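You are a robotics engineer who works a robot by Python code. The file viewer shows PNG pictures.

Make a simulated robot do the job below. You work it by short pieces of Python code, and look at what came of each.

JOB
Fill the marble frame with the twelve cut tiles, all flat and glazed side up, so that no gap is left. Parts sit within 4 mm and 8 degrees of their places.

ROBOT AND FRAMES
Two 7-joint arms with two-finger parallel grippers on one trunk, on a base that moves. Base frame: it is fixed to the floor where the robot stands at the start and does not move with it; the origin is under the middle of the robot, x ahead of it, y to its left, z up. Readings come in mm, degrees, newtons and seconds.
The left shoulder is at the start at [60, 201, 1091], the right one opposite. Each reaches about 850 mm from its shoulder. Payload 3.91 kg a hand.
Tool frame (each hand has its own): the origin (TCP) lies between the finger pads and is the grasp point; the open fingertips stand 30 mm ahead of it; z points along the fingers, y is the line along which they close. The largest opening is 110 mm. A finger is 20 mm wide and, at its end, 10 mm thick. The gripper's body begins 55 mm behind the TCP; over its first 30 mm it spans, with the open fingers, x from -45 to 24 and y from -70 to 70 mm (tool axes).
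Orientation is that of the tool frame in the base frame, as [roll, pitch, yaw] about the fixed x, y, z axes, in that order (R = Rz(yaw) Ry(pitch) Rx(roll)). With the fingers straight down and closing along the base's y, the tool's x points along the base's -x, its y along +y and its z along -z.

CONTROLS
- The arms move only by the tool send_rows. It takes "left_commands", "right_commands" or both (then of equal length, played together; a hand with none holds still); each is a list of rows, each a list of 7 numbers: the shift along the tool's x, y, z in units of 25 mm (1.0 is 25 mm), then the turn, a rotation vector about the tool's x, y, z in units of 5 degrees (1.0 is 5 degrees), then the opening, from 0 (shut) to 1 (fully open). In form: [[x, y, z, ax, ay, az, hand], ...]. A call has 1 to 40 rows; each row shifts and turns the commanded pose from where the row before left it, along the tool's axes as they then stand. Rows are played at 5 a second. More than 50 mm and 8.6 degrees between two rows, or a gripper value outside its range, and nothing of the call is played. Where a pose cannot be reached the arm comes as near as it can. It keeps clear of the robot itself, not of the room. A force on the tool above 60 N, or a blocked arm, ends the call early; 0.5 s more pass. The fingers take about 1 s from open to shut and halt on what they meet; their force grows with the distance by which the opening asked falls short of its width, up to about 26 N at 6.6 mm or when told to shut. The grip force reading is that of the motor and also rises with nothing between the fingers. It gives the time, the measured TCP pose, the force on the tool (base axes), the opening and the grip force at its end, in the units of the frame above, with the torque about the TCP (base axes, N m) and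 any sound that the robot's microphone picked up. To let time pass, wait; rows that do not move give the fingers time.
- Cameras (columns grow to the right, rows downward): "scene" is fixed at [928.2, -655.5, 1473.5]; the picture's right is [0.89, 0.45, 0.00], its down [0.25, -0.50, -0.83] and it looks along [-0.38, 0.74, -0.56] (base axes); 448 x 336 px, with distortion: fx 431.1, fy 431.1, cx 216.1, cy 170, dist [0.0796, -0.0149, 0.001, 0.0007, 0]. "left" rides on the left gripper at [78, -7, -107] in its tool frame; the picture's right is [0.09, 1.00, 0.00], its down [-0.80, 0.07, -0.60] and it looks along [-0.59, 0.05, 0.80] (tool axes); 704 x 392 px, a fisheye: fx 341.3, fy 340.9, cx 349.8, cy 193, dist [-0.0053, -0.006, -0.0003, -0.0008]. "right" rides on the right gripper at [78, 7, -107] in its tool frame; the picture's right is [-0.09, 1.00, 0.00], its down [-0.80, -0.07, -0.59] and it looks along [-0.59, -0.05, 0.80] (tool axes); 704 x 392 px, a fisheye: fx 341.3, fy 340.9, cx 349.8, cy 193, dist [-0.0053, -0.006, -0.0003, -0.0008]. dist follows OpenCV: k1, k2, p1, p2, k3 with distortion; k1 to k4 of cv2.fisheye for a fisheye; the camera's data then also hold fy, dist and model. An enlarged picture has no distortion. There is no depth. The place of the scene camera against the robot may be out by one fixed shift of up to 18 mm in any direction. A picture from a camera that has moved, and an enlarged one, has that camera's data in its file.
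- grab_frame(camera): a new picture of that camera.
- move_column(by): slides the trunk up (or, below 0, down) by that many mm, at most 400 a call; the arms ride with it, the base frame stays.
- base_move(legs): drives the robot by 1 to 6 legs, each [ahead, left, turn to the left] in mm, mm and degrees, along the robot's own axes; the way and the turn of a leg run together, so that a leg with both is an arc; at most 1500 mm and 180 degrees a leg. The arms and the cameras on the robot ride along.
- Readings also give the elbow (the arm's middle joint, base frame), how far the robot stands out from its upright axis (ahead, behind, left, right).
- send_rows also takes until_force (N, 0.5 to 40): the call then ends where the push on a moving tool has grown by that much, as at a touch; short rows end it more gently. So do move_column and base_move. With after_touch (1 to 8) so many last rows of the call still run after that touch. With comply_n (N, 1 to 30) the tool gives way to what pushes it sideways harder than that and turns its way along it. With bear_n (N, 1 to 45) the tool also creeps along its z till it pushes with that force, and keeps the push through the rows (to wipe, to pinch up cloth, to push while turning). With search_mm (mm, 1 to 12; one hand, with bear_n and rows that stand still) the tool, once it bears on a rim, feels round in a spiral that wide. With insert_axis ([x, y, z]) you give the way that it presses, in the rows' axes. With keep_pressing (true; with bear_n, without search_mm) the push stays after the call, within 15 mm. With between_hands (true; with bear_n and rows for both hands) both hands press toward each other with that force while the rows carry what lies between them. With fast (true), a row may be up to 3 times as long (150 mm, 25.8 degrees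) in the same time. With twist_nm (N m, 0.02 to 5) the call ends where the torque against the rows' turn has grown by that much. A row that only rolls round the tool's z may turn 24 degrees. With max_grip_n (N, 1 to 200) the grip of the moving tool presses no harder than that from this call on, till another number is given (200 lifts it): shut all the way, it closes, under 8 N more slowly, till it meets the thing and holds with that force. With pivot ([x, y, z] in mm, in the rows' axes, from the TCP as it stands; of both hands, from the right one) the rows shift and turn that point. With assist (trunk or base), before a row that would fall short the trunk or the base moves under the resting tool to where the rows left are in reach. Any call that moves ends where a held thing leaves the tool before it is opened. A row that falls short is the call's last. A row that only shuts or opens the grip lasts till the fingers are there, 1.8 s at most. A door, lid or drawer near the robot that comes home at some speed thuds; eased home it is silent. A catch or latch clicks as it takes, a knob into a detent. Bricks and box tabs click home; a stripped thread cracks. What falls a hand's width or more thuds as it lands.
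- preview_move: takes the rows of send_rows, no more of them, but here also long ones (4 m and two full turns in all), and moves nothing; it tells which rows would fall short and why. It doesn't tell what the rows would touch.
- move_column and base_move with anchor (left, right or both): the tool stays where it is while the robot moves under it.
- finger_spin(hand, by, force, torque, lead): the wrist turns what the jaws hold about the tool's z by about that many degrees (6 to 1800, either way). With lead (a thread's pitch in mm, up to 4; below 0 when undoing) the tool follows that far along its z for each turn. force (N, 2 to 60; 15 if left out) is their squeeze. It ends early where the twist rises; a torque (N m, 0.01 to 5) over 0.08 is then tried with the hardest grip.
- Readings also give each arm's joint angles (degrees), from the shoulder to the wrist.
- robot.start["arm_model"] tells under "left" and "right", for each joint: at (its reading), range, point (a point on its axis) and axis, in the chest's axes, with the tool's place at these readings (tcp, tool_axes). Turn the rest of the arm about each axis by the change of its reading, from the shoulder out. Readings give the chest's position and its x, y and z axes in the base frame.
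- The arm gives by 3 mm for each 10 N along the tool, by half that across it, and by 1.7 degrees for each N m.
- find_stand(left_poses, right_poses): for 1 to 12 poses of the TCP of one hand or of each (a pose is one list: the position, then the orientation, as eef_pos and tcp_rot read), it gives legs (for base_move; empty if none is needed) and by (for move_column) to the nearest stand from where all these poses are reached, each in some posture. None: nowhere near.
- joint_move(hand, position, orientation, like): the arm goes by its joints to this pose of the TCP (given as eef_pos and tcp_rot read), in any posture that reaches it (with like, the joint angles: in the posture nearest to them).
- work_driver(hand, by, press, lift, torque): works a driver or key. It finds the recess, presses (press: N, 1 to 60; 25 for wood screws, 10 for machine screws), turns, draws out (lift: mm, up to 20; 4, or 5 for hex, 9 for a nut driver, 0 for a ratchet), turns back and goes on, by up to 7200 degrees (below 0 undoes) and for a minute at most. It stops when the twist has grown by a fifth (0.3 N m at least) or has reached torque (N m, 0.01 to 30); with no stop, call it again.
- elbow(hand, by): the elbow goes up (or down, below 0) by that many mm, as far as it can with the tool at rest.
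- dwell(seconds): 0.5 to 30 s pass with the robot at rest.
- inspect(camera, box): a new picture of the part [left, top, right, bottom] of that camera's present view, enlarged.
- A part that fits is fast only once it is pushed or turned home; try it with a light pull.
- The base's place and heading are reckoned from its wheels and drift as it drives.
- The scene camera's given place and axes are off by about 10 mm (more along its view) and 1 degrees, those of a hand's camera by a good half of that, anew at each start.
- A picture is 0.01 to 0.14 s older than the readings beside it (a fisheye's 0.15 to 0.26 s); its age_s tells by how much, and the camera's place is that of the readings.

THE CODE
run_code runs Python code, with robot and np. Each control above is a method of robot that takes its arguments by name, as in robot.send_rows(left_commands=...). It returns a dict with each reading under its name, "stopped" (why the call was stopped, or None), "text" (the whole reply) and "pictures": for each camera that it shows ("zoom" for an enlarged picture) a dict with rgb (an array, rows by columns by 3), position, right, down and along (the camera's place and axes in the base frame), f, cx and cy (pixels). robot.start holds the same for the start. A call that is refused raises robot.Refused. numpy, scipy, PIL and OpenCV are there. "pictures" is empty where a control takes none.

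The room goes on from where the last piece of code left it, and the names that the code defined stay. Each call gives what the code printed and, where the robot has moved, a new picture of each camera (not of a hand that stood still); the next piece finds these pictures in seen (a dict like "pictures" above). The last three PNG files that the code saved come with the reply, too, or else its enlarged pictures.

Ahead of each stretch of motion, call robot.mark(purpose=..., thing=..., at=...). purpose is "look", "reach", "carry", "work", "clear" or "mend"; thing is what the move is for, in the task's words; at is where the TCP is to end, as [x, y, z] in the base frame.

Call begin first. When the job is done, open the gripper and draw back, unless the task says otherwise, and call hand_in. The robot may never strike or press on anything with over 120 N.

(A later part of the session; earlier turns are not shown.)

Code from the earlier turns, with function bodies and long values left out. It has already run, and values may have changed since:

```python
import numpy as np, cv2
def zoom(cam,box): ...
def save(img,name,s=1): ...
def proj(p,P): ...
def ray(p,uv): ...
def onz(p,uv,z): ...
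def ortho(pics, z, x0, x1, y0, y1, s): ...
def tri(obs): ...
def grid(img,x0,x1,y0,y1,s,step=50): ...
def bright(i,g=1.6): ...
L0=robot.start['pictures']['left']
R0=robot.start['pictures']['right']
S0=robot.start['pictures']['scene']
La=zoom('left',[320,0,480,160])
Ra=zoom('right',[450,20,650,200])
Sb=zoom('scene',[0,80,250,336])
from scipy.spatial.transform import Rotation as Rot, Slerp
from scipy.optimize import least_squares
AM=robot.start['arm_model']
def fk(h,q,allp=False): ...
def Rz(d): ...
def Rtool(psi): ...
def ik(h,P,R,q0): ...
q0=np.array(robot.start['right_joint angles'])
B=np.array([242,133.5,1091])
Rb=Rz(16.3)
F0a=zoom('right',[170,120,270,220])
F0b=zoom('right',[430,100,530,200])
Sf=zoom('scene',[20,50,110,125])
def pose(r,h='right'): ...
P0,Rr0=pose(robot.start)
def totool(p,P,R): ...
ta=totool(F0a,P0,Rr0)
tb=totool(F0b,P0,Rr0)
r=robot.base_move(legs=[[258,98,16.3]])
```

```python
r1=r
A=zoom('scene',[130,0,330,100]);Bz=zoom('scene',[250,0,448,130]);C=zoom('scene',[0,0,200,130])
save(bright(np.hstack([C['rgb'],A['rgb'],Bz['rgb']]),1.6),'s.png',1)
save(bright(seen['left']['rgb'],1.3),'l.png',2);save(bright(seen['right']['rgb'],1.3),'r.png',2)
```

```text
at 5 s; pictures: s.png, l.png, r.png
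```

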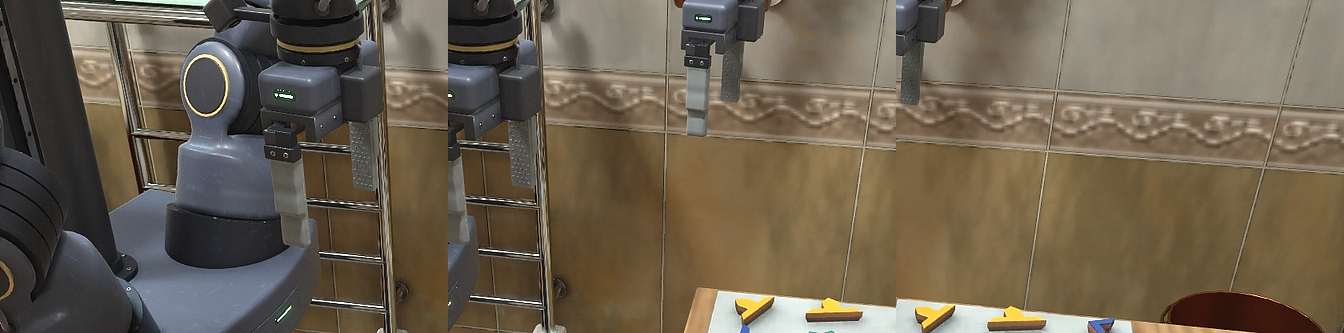

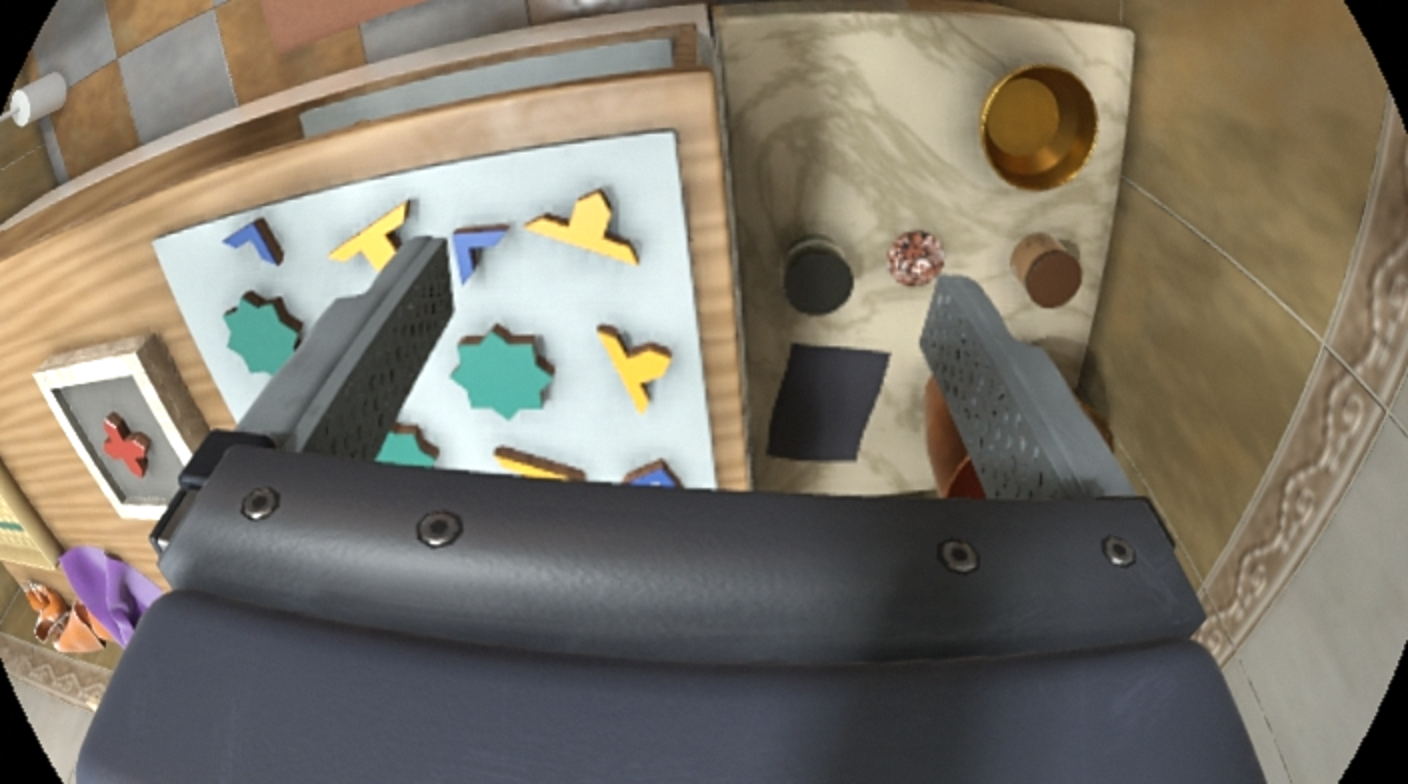

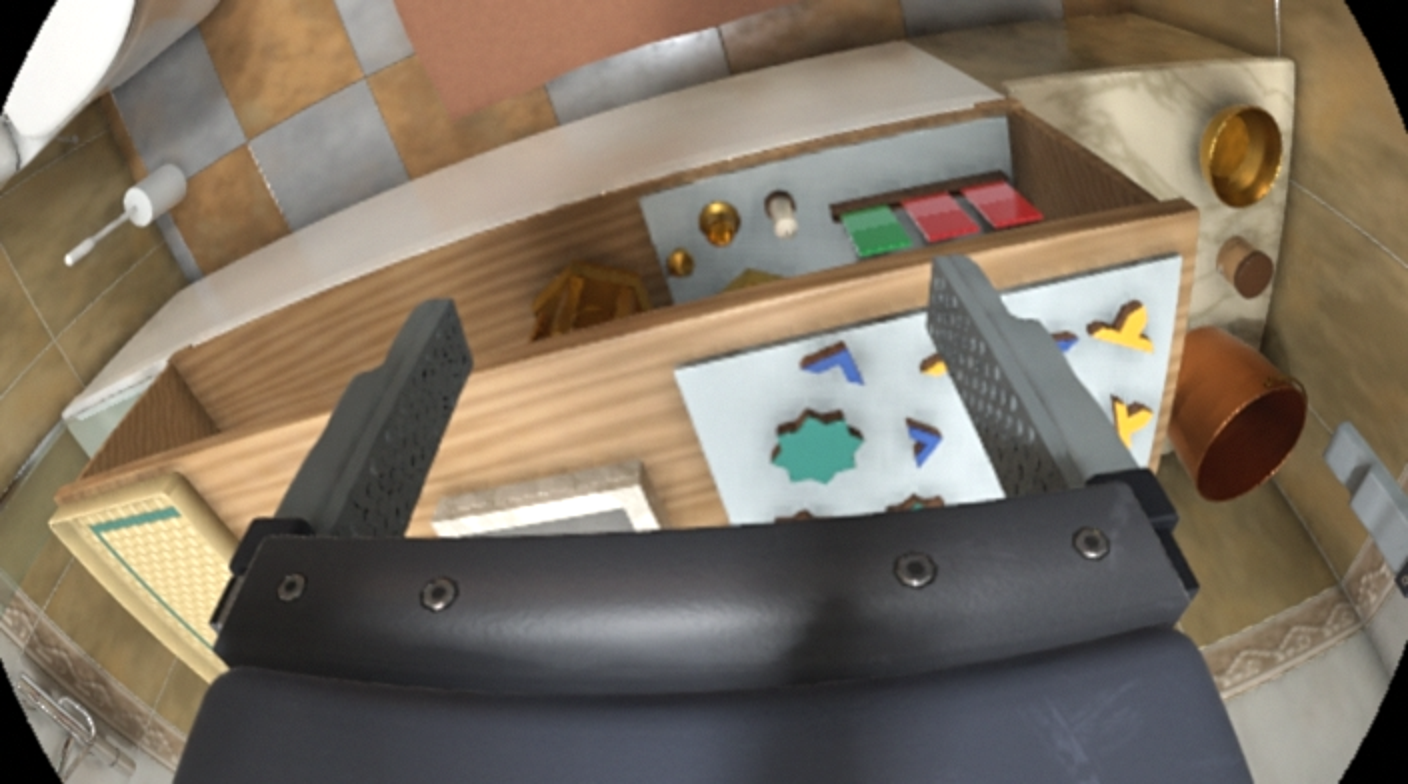

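```python
A=zoom('scene',[220,0,295,50])
save(np.hstack([bright(A['rgb'],1.8),cv2.resize(bright(S0['rgb'][0:56,220:295],1.5),(448,333),interpolation=cv2.INTER_CUBIC)]),'s.png',1.6)
ims=[]
for cam,box in [('right',[560,200,704,392]),('right',[0,200,144,392]),('left',[560,200,704,392]),('left',[0,200,144,392])]:
    try:
        z=zoom(cam,box);ims.append(bright(z['rgb'],1.4));print(z['f'],z['cx'],z['cy'],z['along'],z['rgb'].shape)
    except Exception as e: print(e)
save(np.hstack(ims[:2]),'r.png');save(np.hstack(ims[2:]),'l.png')
```

```text
332.0 -8.0 -8.0 [ 0.59  0.01 -0.8 ] (704, 704, 3)
332.0 711.7 -8.0 [ 0.59  0.01 -0.8 ] (704, 704, 3)
332.0 -8.0 -8.0 [ 0.58  0.12 -0.8 ] (704, 704, 3)
332.0 711.7 -8.0 [ 0.58  0.12 -0.8 ] (704, 704, 3)
at 5 s; pictures: s.png, r.png, l.png
```

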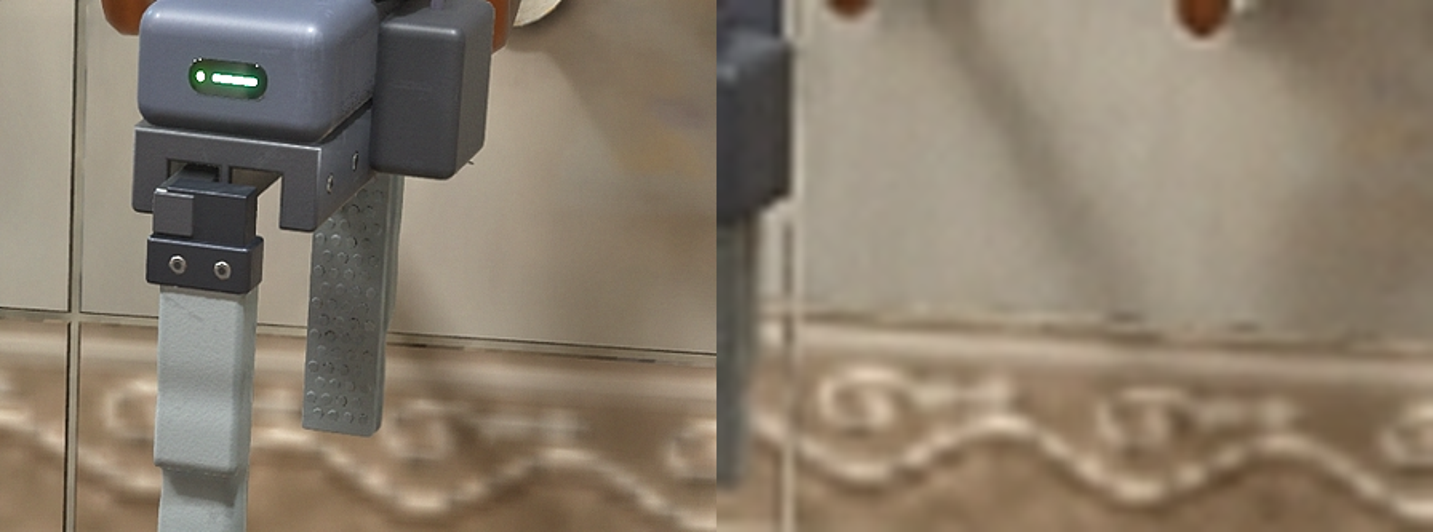

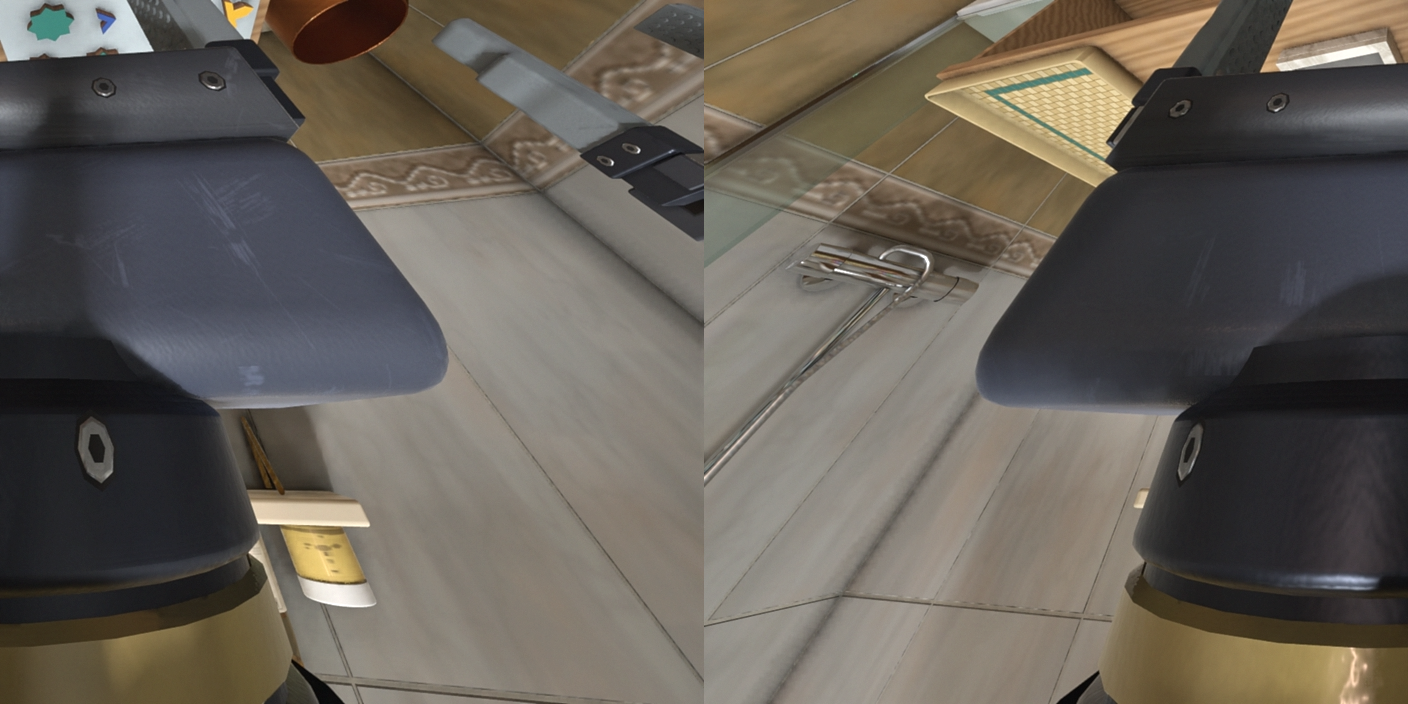

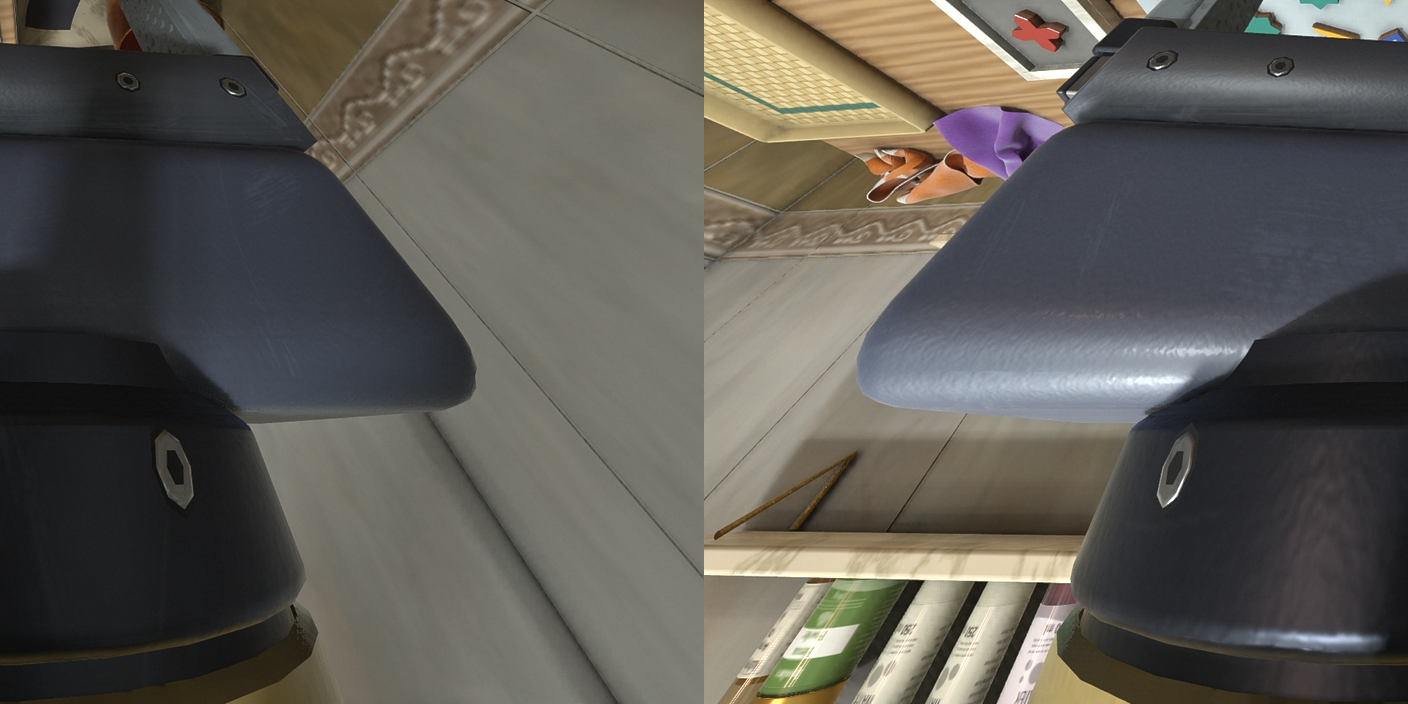

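```python
ims=[];WZ=[]
for cam,box in [('right',[560,0,704,190]),('right',[620,130,704,260]),('left',[560,0,704,190]),('left',[620,130,704,260]),('left',[0,0,144,190]),('left',[0,130,84,260])]:
    try:
        z=zoom(cam,box);WZ.append(z);ims.append(bright(z['rgb'],1.4));print(z['f'],z['cx'],z['cy'],z['along'],z['rgb'].shape)
    except Exception as e: print(e)
save(np.hstack(ims[:2]),'r.png');save(np.hstack(ims[2:4]),'l.png')
A=zoom('scene',[90,0,190,60]);
save(np.hstack([bright(A['rgb'],1.8),cv2.resize(bright(S0['rgb'][0:75,90:190],1.5),(448,333),interpolation=cv2.INTER_CUBIC)]),'s.png',1.6)
```

```text
329.9 -3.5 707.2 [ 0.59  0.01 -0.8 ] (704, 704, 3)
894.3 -914.3 342.3 [ 0.59  0.01 -0.8 ] (704, 704, 3)
329.9 -3.5 707.2 [ 0.58  0.12 -0.8 ] (704, 704, 3)
894.3 -914.3 342.3 [ 0.58  0.12 -0.8 ] (704, 704, 3)
329.9 707.2 707.2 [ 0.58  0.12 -0.8 ] (704, 704, 3)
931.8 1631.5 341.9 [ 0.58  0.12 -0.8 ] (704, 704, 3)
at 5 s; pictures: r.png, l.png, s.png
```

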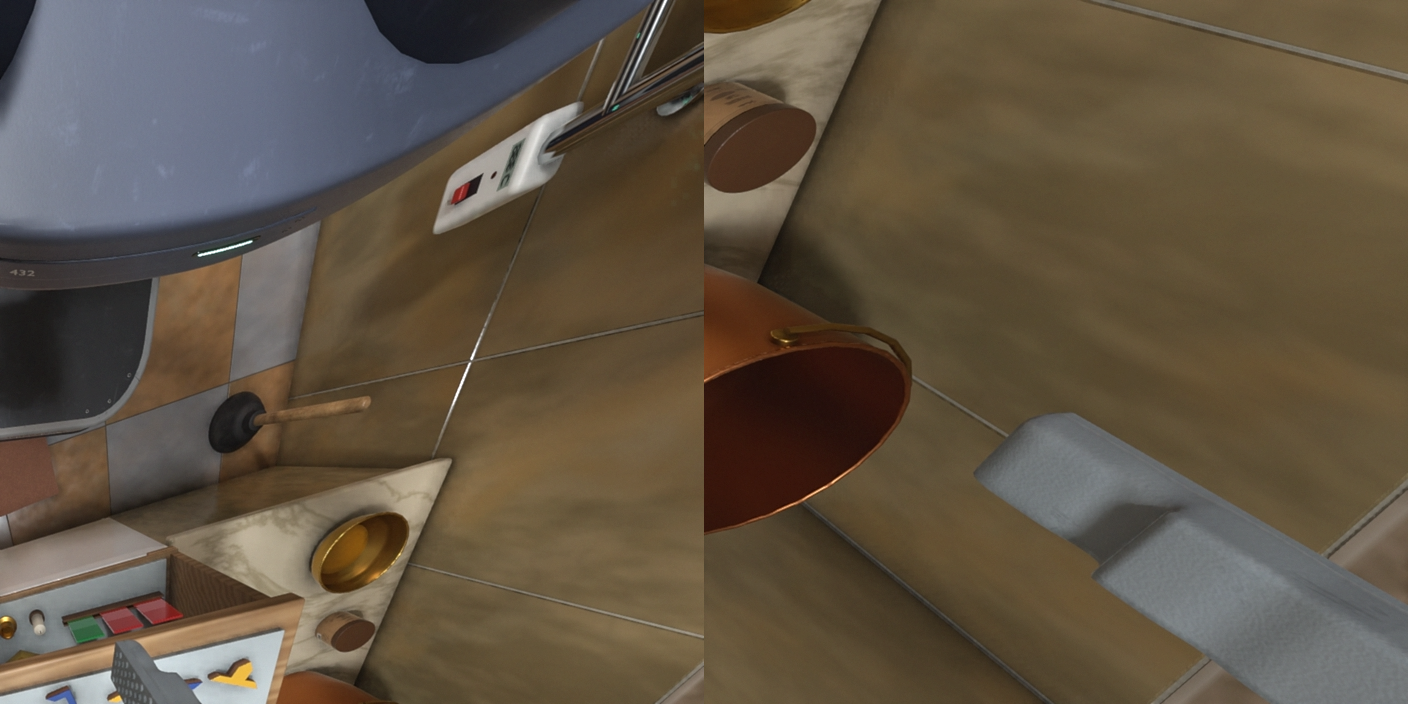

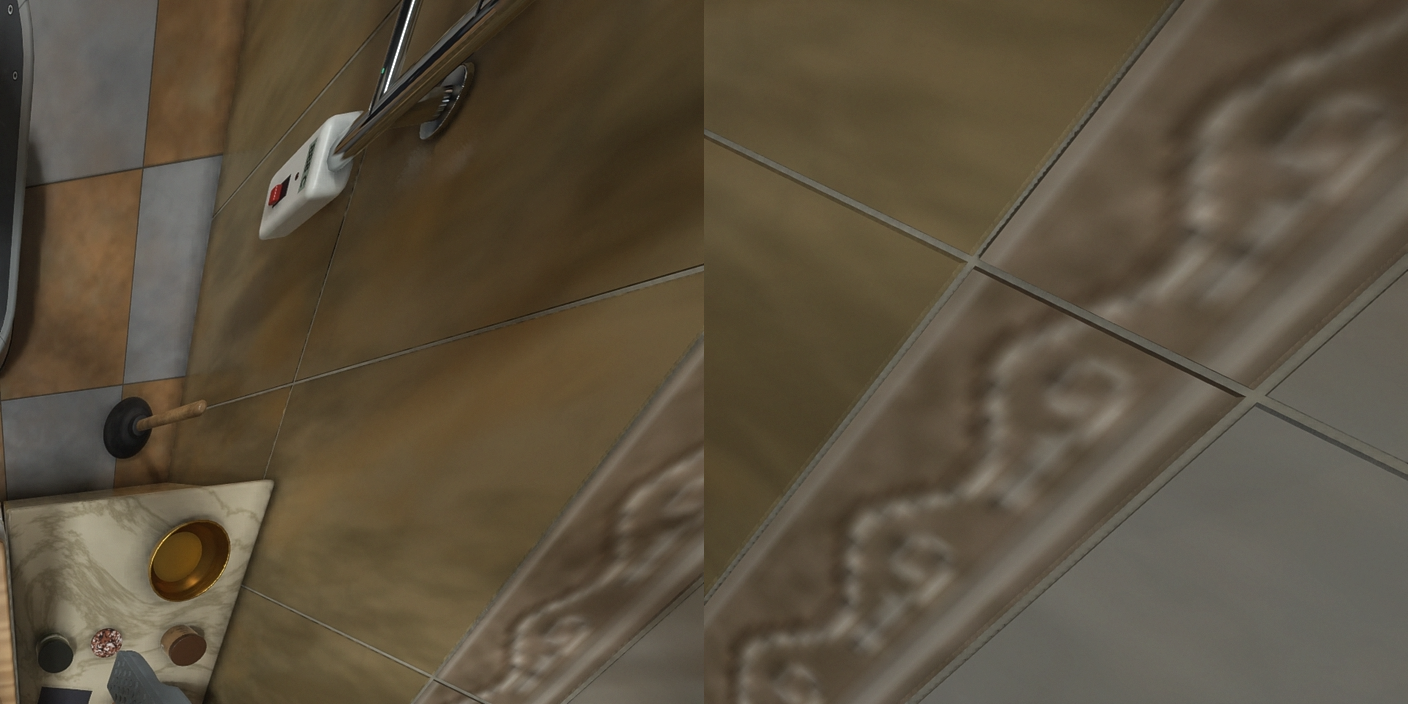

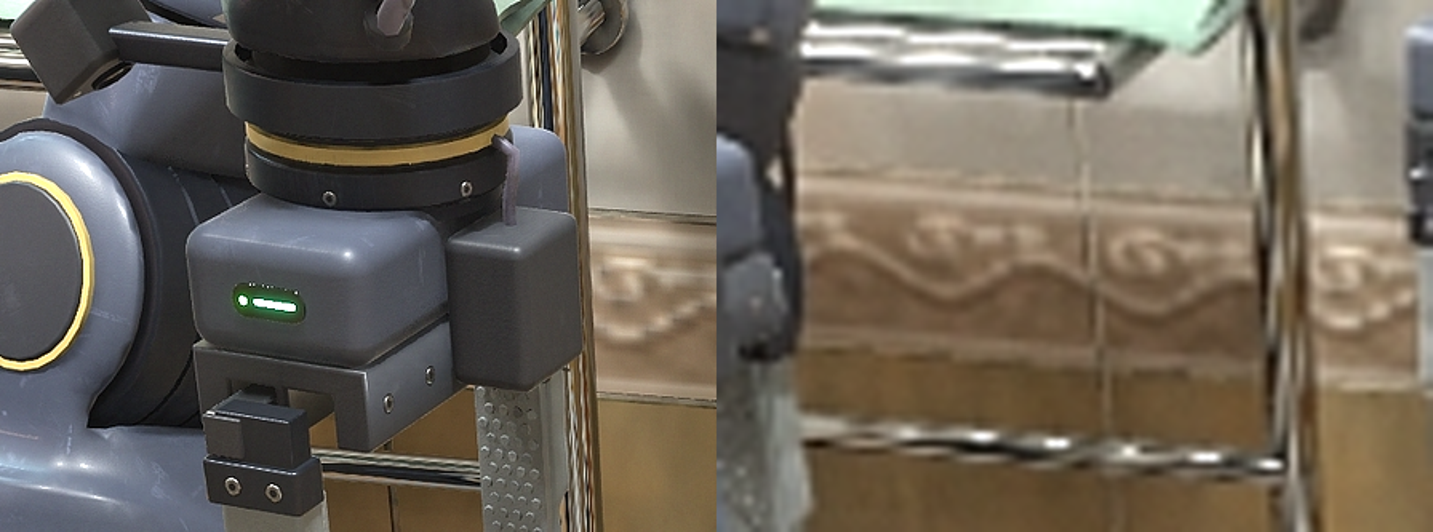

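```python
for a,b in [((452,459),(272,481)),((465,192),(279,192)),((548,152),(340,156)),((471,361),(294,383)),((366,404),(201,407)),((229,383),(123,384))]:
    X,e=tri([(WZ[0],a),(WZ[2],b)]);print(X,X@Rb,e[0])
X,e=tri([(WZ[0],(465,192)),(WZ[2],(279,192)),(Sb,(490/2,216/2))]);print(X@Rb,e)
for uv in [(144,11),(105,8),(157,7),(272,3),(236,1)]:
    d=ray(S0,uv)[0]@Rb;o=S0['position']@Rb
    print(uv,[ (o+d*(v-o[1])/d[1]).round() for v in (300,400,500,600,700)])
for k in ('left_elbow','left_eef_pos','right_elbow','right_eef_pos','chest position'):print(k,np.array(r1[k])@Rb)
```

```text
[362.62 823.84 472.48] [579.27 688.95 472.48] 1.1397852184078767
[ 57.85 634.02 426.31] [233.47 592.3  426.31] 0.8333688484828699
[ 49.83 665.74 487.73] [234.68 625.   487.73] 0.2841117947827727
[223.28 799.47 419.69] [438.69 704.67 419.69] 0.098686626242412
[282.9  657.53 413.62] [456.08 551.7  413.62] 0.9098415636167337
[194.21 612.08 -33.86] [358.19 532.97 -33.86] 3.280131420861288
[247.41 563.31 474.71] [np.float64(12.81795100761543), np.float64(4.4473422238892955), np.float64(8.924185306201739)]
(144, 11) [array([ 279.,  300., 1159.]), array([ 243.,  400., 1133.]), array([ 207.,  500., 1106.]), array([ 171.,  600., 1080.]), array([ 135.,  700., 1053.])]
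(105, 8) [array([ 166.,  300., 1161.]), array([ 120.,  400., 1134.]), array([  75.,  500., 1108.]), array([  29.,  600., 1082.]), array([ -16.,  700., 1056.])]
(157, 7) [array([ 318.,  300., 1172.]), array([ 285.,  400., 1146.]), array([ 252.,  500., 1121.]), array([ 220.,  600., 1095.]), array([ 187.,  700., 1070.])]
(272, 3) [array([ 631.,  300., 1195.]), array([ 624.,  400., 1172.]), array([ 618.,  500., 1149.]), array([ 612.,  600., 1125.]), array([ 605.,  700., 1102.])]
(236, 1) [array([ 536.,  300., 1197.]), array([ 522.,  400., 1173.]), array([ 507.,  500., 1150.]), array([ 493.,  600., 1127.]), array([ 479.,  700., 1104.])]
left_elbow [ 304.55  284.35 1402.2 ]
left_eef_pos [ 586.08  159.   1129.  ]
right_elbow [ 162.34 -298.15 1411.1 ]
right_eef_pos [ 436.87 -162.44 1146.5 ]
chest position [ 104.41   15.   1090.3 ]
at 5 s; pictures: none, as the robot has not moved
```

```python
Z1=zoom('right',[0,0,144,190]);Z2=zoom('right',[0,0,704,60])
print(Z2['f'],Z2['cx'],Z2['cy'])
save(bright(np.hstack([Z1['rgb'],WZ[4]['rgb']]),1.4),'r.png')
def totab(p):
    return totool(p,np.zeros(3),Rb)
O=ortho([totab(Z1),totab(WZ[0])],0,-400,800,-1600,700,0.5)
save(grid(bright(O,1.3),-400,800,-1600,700,0.5,200),'o.png')
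save(bright(Z2['rgb'],1.4),'l.png')
```

```text
164.1 351.9 351.9
at 5 s; pictures: r.png, o.png, l.png
```

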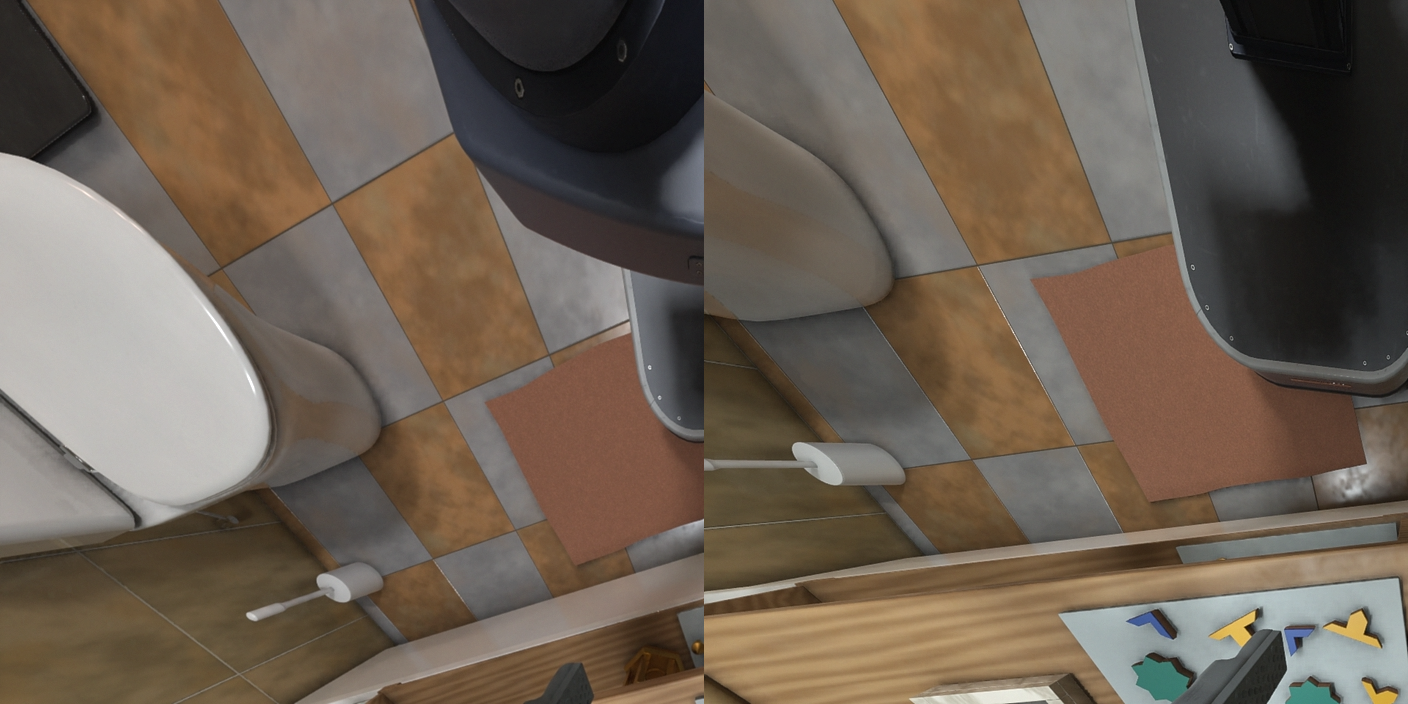

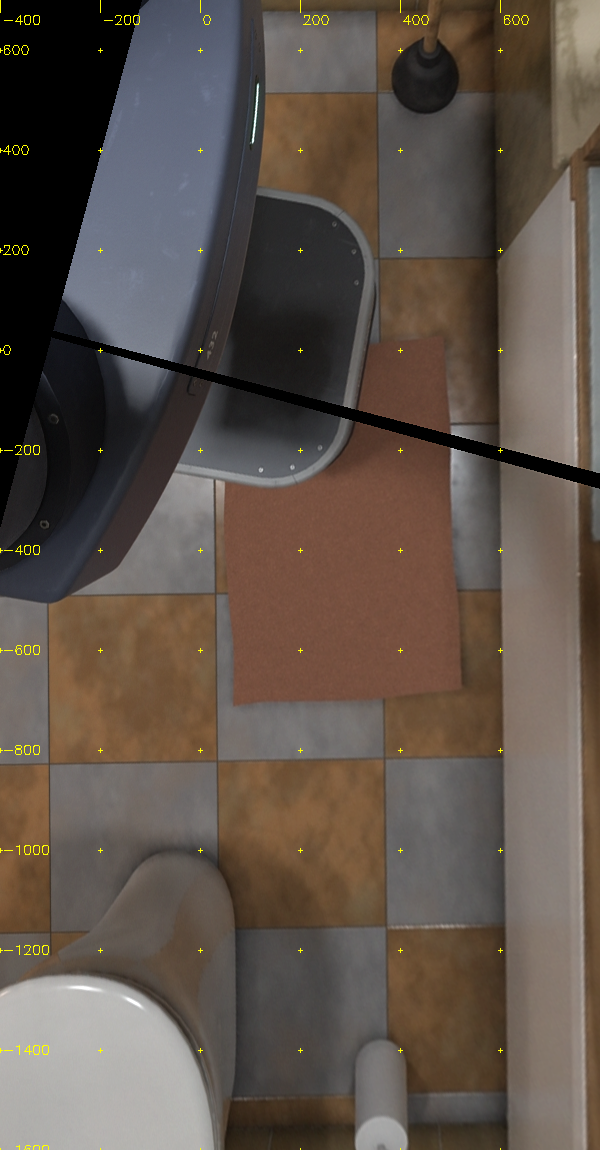

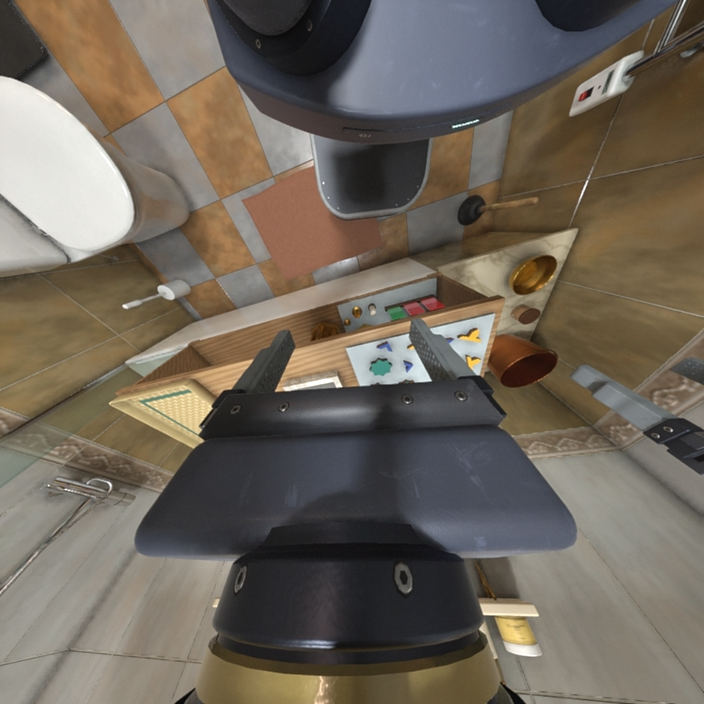

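```python
B=np.array([360.8,-253.9,1091]);q0=np.array(r1['left_joint angles'])
for P,psi in [((590,280,940),-13),((770,345,940),41),((680,325,940),120),((625,70,940),28),((806,62,940),0),((922,-165,940),16),((922,-165,940),-74),((785,-200,940),16),((885,-35,940),106),((750,-70,940),16)]:
    q,e=ik('left',Rb.T@(np.array(P)-B),Rb.T@Rtool(psi),q0);print(P,psi,q,round(e,2),'elbow',fk('left',q,True)[2][3]+B@Rb)
FL0=[totool(zoom('left',b),*pose(r1,'left')) for b in ([170,90,270,190],[425,110,525,210])]
robot.mark(purpose='reach',thing='cut tiles',at=[729,88,1130])
r=robot.base_move(legs=[[203,-344,9.7]])
print(r['text'])
```

```text
(590, 280, 940) -13 [ 20.33  22.16 -17.73 103.93 -13.85  43.76 -56.32] 0.0 elbow [ 452.58    5.13 1370.43]
(770, 345, 940) 41 [ 20.48  48.16  -7.56  58.37 -13.73  65.72   4.39] 0.0 elbow [ 569.08   16.29 1273.33]
(680, 325, 940) 120 [ 21.39  34.9  -12.14  81.87 -12.7   54.13  79.53] 0.0 elbow [ 513.15   17.52 1327.88]
(625, 70, 940) 28 [ -2.27  19.09  -6.06 126.56 -30.67  37.36  33.33] 0.0 elbow [ 443.44  -38.4  1393.08]
(806, 62, 940) 0 [ -5.95  42.22  -1.46  89.69 -24.19  52.52   4.17] 0.0 elbow [ 558.98  -80.09 1334.92]
(922, -165, 940) 16 [-26.79  68.14   3.97  54.94 -22.79  68.69  38.87] 0.0 elbow [ 613.23 -233.49 1258.44]
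(922, -165, 940) -74 [-26.79  68.15   3.97  54.92 -22.78  68.7  -51.14] 0.0 elbow [ 613.25 -233.51 1258.4 ]
(785, -200, 940) 16 [-30.52  52.43   8.88  91.16 -29.09  53.21  57.43] 0.0 elbow [ 563.86 -200.95 1331.93]
(885, -35, 940) 106 [-15.35  55.6    1.69  71.61 -23.69  60.97 119.2 ] 0.0 elbow [ 602.09 -147.67 1296.45]
(750, -70, 940) 16 [-17.93  39.76   4.59 105.48 -30.13  46.83  44.52] 0.0 elbow [ 538.74 -117.24 1358.55]
clock: 7.8
left_eef_pos: [732.0, 89.2, 1130.8]
left_tcp_rot: [-179.9, -0.1, -163.4]
left_contact_force: [-0.5, 0.3, 0.2]
left_torque: [-0.03, 0.03, 0.01]
left_width: 110.1
left_gripper_force: 0.0
left_joint angles: [-9.7, 15.9, -1.0, 90.1, -20.0, 77.9, 13.7]
left_elbow: [424.2, 74.6, 1401.0]
right_eef_pos: [740.6, -264.2, 1146.9]
right_tcp_rot: [180.0, -0.2, -163.5]
right_contact_force: [-0.1, 0.1, -0.2]
right_torque: [-0.01, -0.03, -0.04]
right_width: 110.0
right_gripper_force: 0.1
right_joint angles: [-20.7, 9.1, 10.2, 103.2, -19.0, 79.2, 36.4]
right_elbow: [556.5, -510.2, 1410.9]
trunk travel left (down, up): [-535.0, 55.0]
robot x, y, heading: [365.2, -256.5, 16.4]
stands out: [494.0, 287.0, 366.0, 370.0]
chest position: [366.3, -254.1, 1091.2]
chest axes: [[0.9589, 0.2837, -0.0011], [-0.2837, 0.9589, -0.0006], [0.0009, 0.0009, 1.0]]
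stops so far: 1
at 8 s; pictures: scene, right, left, 045_zoom.png, 046_zoom.png
```

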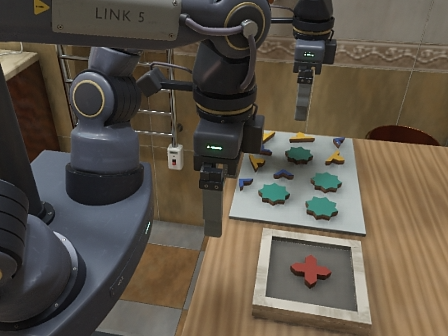

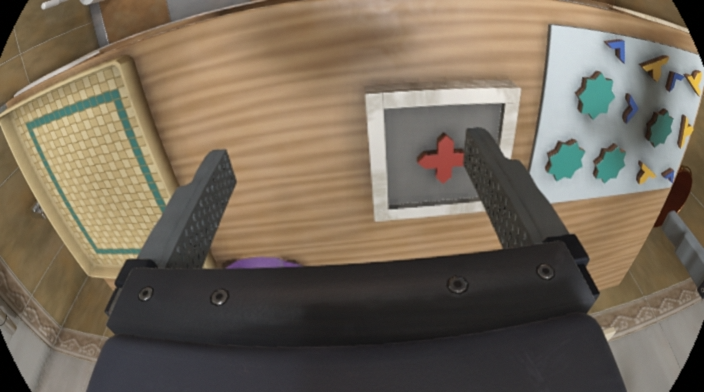

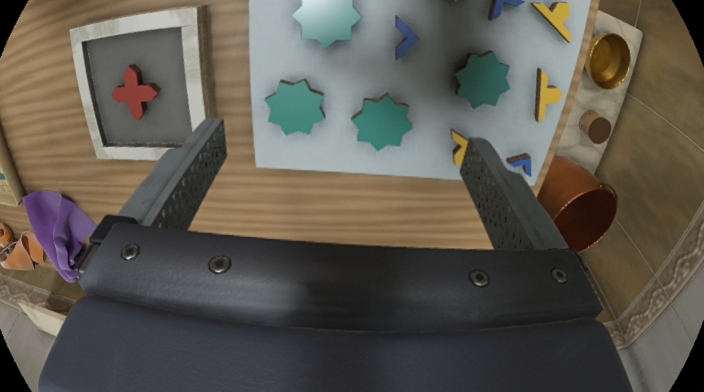

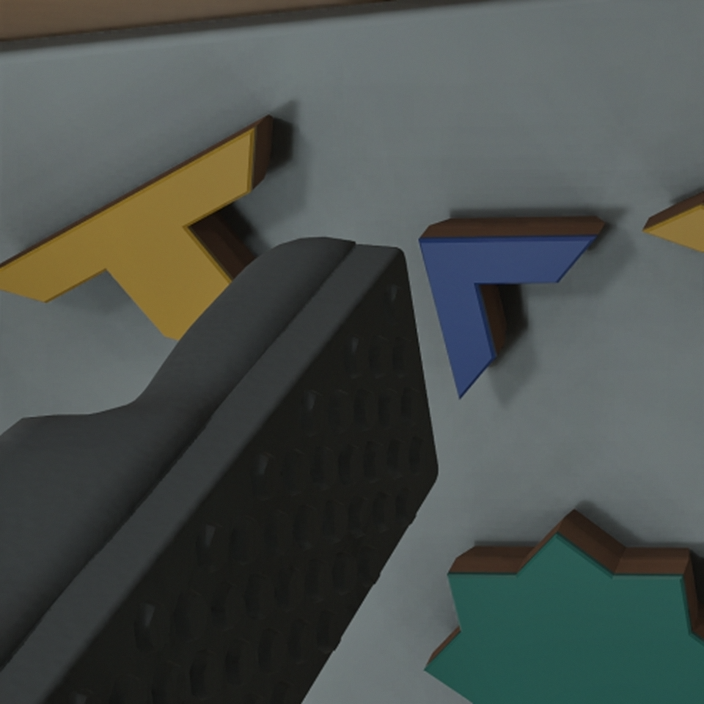

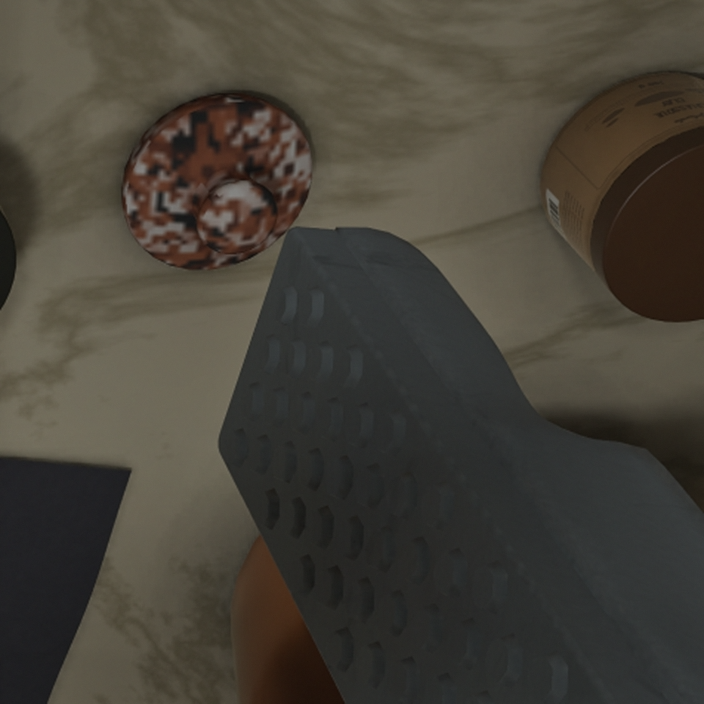

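```python
r2=r
np.set_printoptions(precision=4,suppress=True,linewidth=160)
g=robot.grab_frame(camera='left');print(g.keys(),g['text'])
for p in (totool(L0,*pose(robot.start,'left')),FL0[0],totool(seen['left'],*pose(r2,'left')),totool(g['pictures']['left'],*pose(r2,'left')),totool(R0,*pose(robot.start)),totool(Z1,*pose(r1)),totool(seen['right'],*pose(r2))):
    print(p['position'],p['right'],p['along'])
print(onz(FL0[0],[(403,248),(439,473)],30),onz(FL0[1],[(290,227),(216,446)],30))
np.set_printoptions(precision=2,suppress=True,linewidth=160)
guess={'H1':(603,283,167),'H2':(686,313,120),'H3':(774,265,-11),'H4':(613,154,37),
'C1':(608,209,55),'C2':(615,73,-17),'C3':(690,155,-68),'C4':(757,347,-4),
'S1':(703,63,20),'S2':(806,62,0),'S3':(791,156,13),'S4':(702,238,10),'X':(836,-115,16)}
def zoom_at(cam,pic,pts,minw=118,pad=10):
    uv=proj(pic,pts);H,W=pic['rgb'].shape[:2]
    lo=uv.min(0)-pad;hi=uv.max(0)+pad;c=(lo+hi)/2;w=max((hi-lo).max(),minw*0.6)
    b=[max(0,c[0]-w/2),max(0,c[1]-w/2),min(W,c[0]+w/2),min(H,c[1]+w/2)]
    if b[2]-b[0]<20 or b[3]-b[1]<20: return None
    return zoom(cam,[int(round(x)) for x in b])
sq=np.array([[-1,-1,0],[1,-1,0],[1,1,0],[-1,1,0.]])
V2={}
for cam in('left','right'):
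    V2[cam]={}
    for k,gs in guess.items():
        V2[cam][k]=zoom_at(cam,seen[cam],np.array([gs[0],gs[1],905])+sq@Rb.T*38)
    V2[cam]['F']=zoom_at(cam,seen[cam],np.array([836,-115,905])+sq@Rb.T*85)
save(bright(np.hstack([V2['left']['F']['rgb'],V2['right']['F']['rgb']]),1.3),'a.png')
save(bright(np.hstack([V2['left']['X']['rgb'],V2['left']['S2']['rgb']]),1.3),'b.png')
```

```text
dict_keys(['stopped', 'text', 'taken', 'pictures']) taken
[  76.1944   -5.4673 -105.7672] [0.0878 0.9962 0.0001] [-0.5927  0.0523  0.8037]
[  77.429    -6.1137 -107.0545] [ 0.0869  0.9962 -0.0014] [-0.5927  0.0528  0.8037]
[  76.7998   -7.6081 -106.753 ] [ 0.0867  0.9963 -0.0016] [-0.5939  0.053   0.8028]
[  76.7998   -7.6081 -106.753 ] [ 0.0867  0.9963 -0.0016] [-0.5939  0.053   0.8028]
[  77.4731    7.4349 -106.4649] [-0.0911  0.9958 -0.0021] [-0.5926 -0.0526  0.8038]
[  76.3306    7.4342 -105.7669] [-0.0889  0.996   0.0006] [-0.5926 -0.0534  0.8038]
[  76.7704    5.1078 -107.3327] [-0.0877  0.9961 -0.0015] [-0.5941 -0.051   0.8028]
[[ 13.2724 -57.9747  30.    ]
 [ -6.3455 -57.9167  30.    ]] [[13.5177 55.8896 30.    ]
 [-6.3883 55.9155 30.    ]]
at 8 s; pictures: a.png, b.png
```

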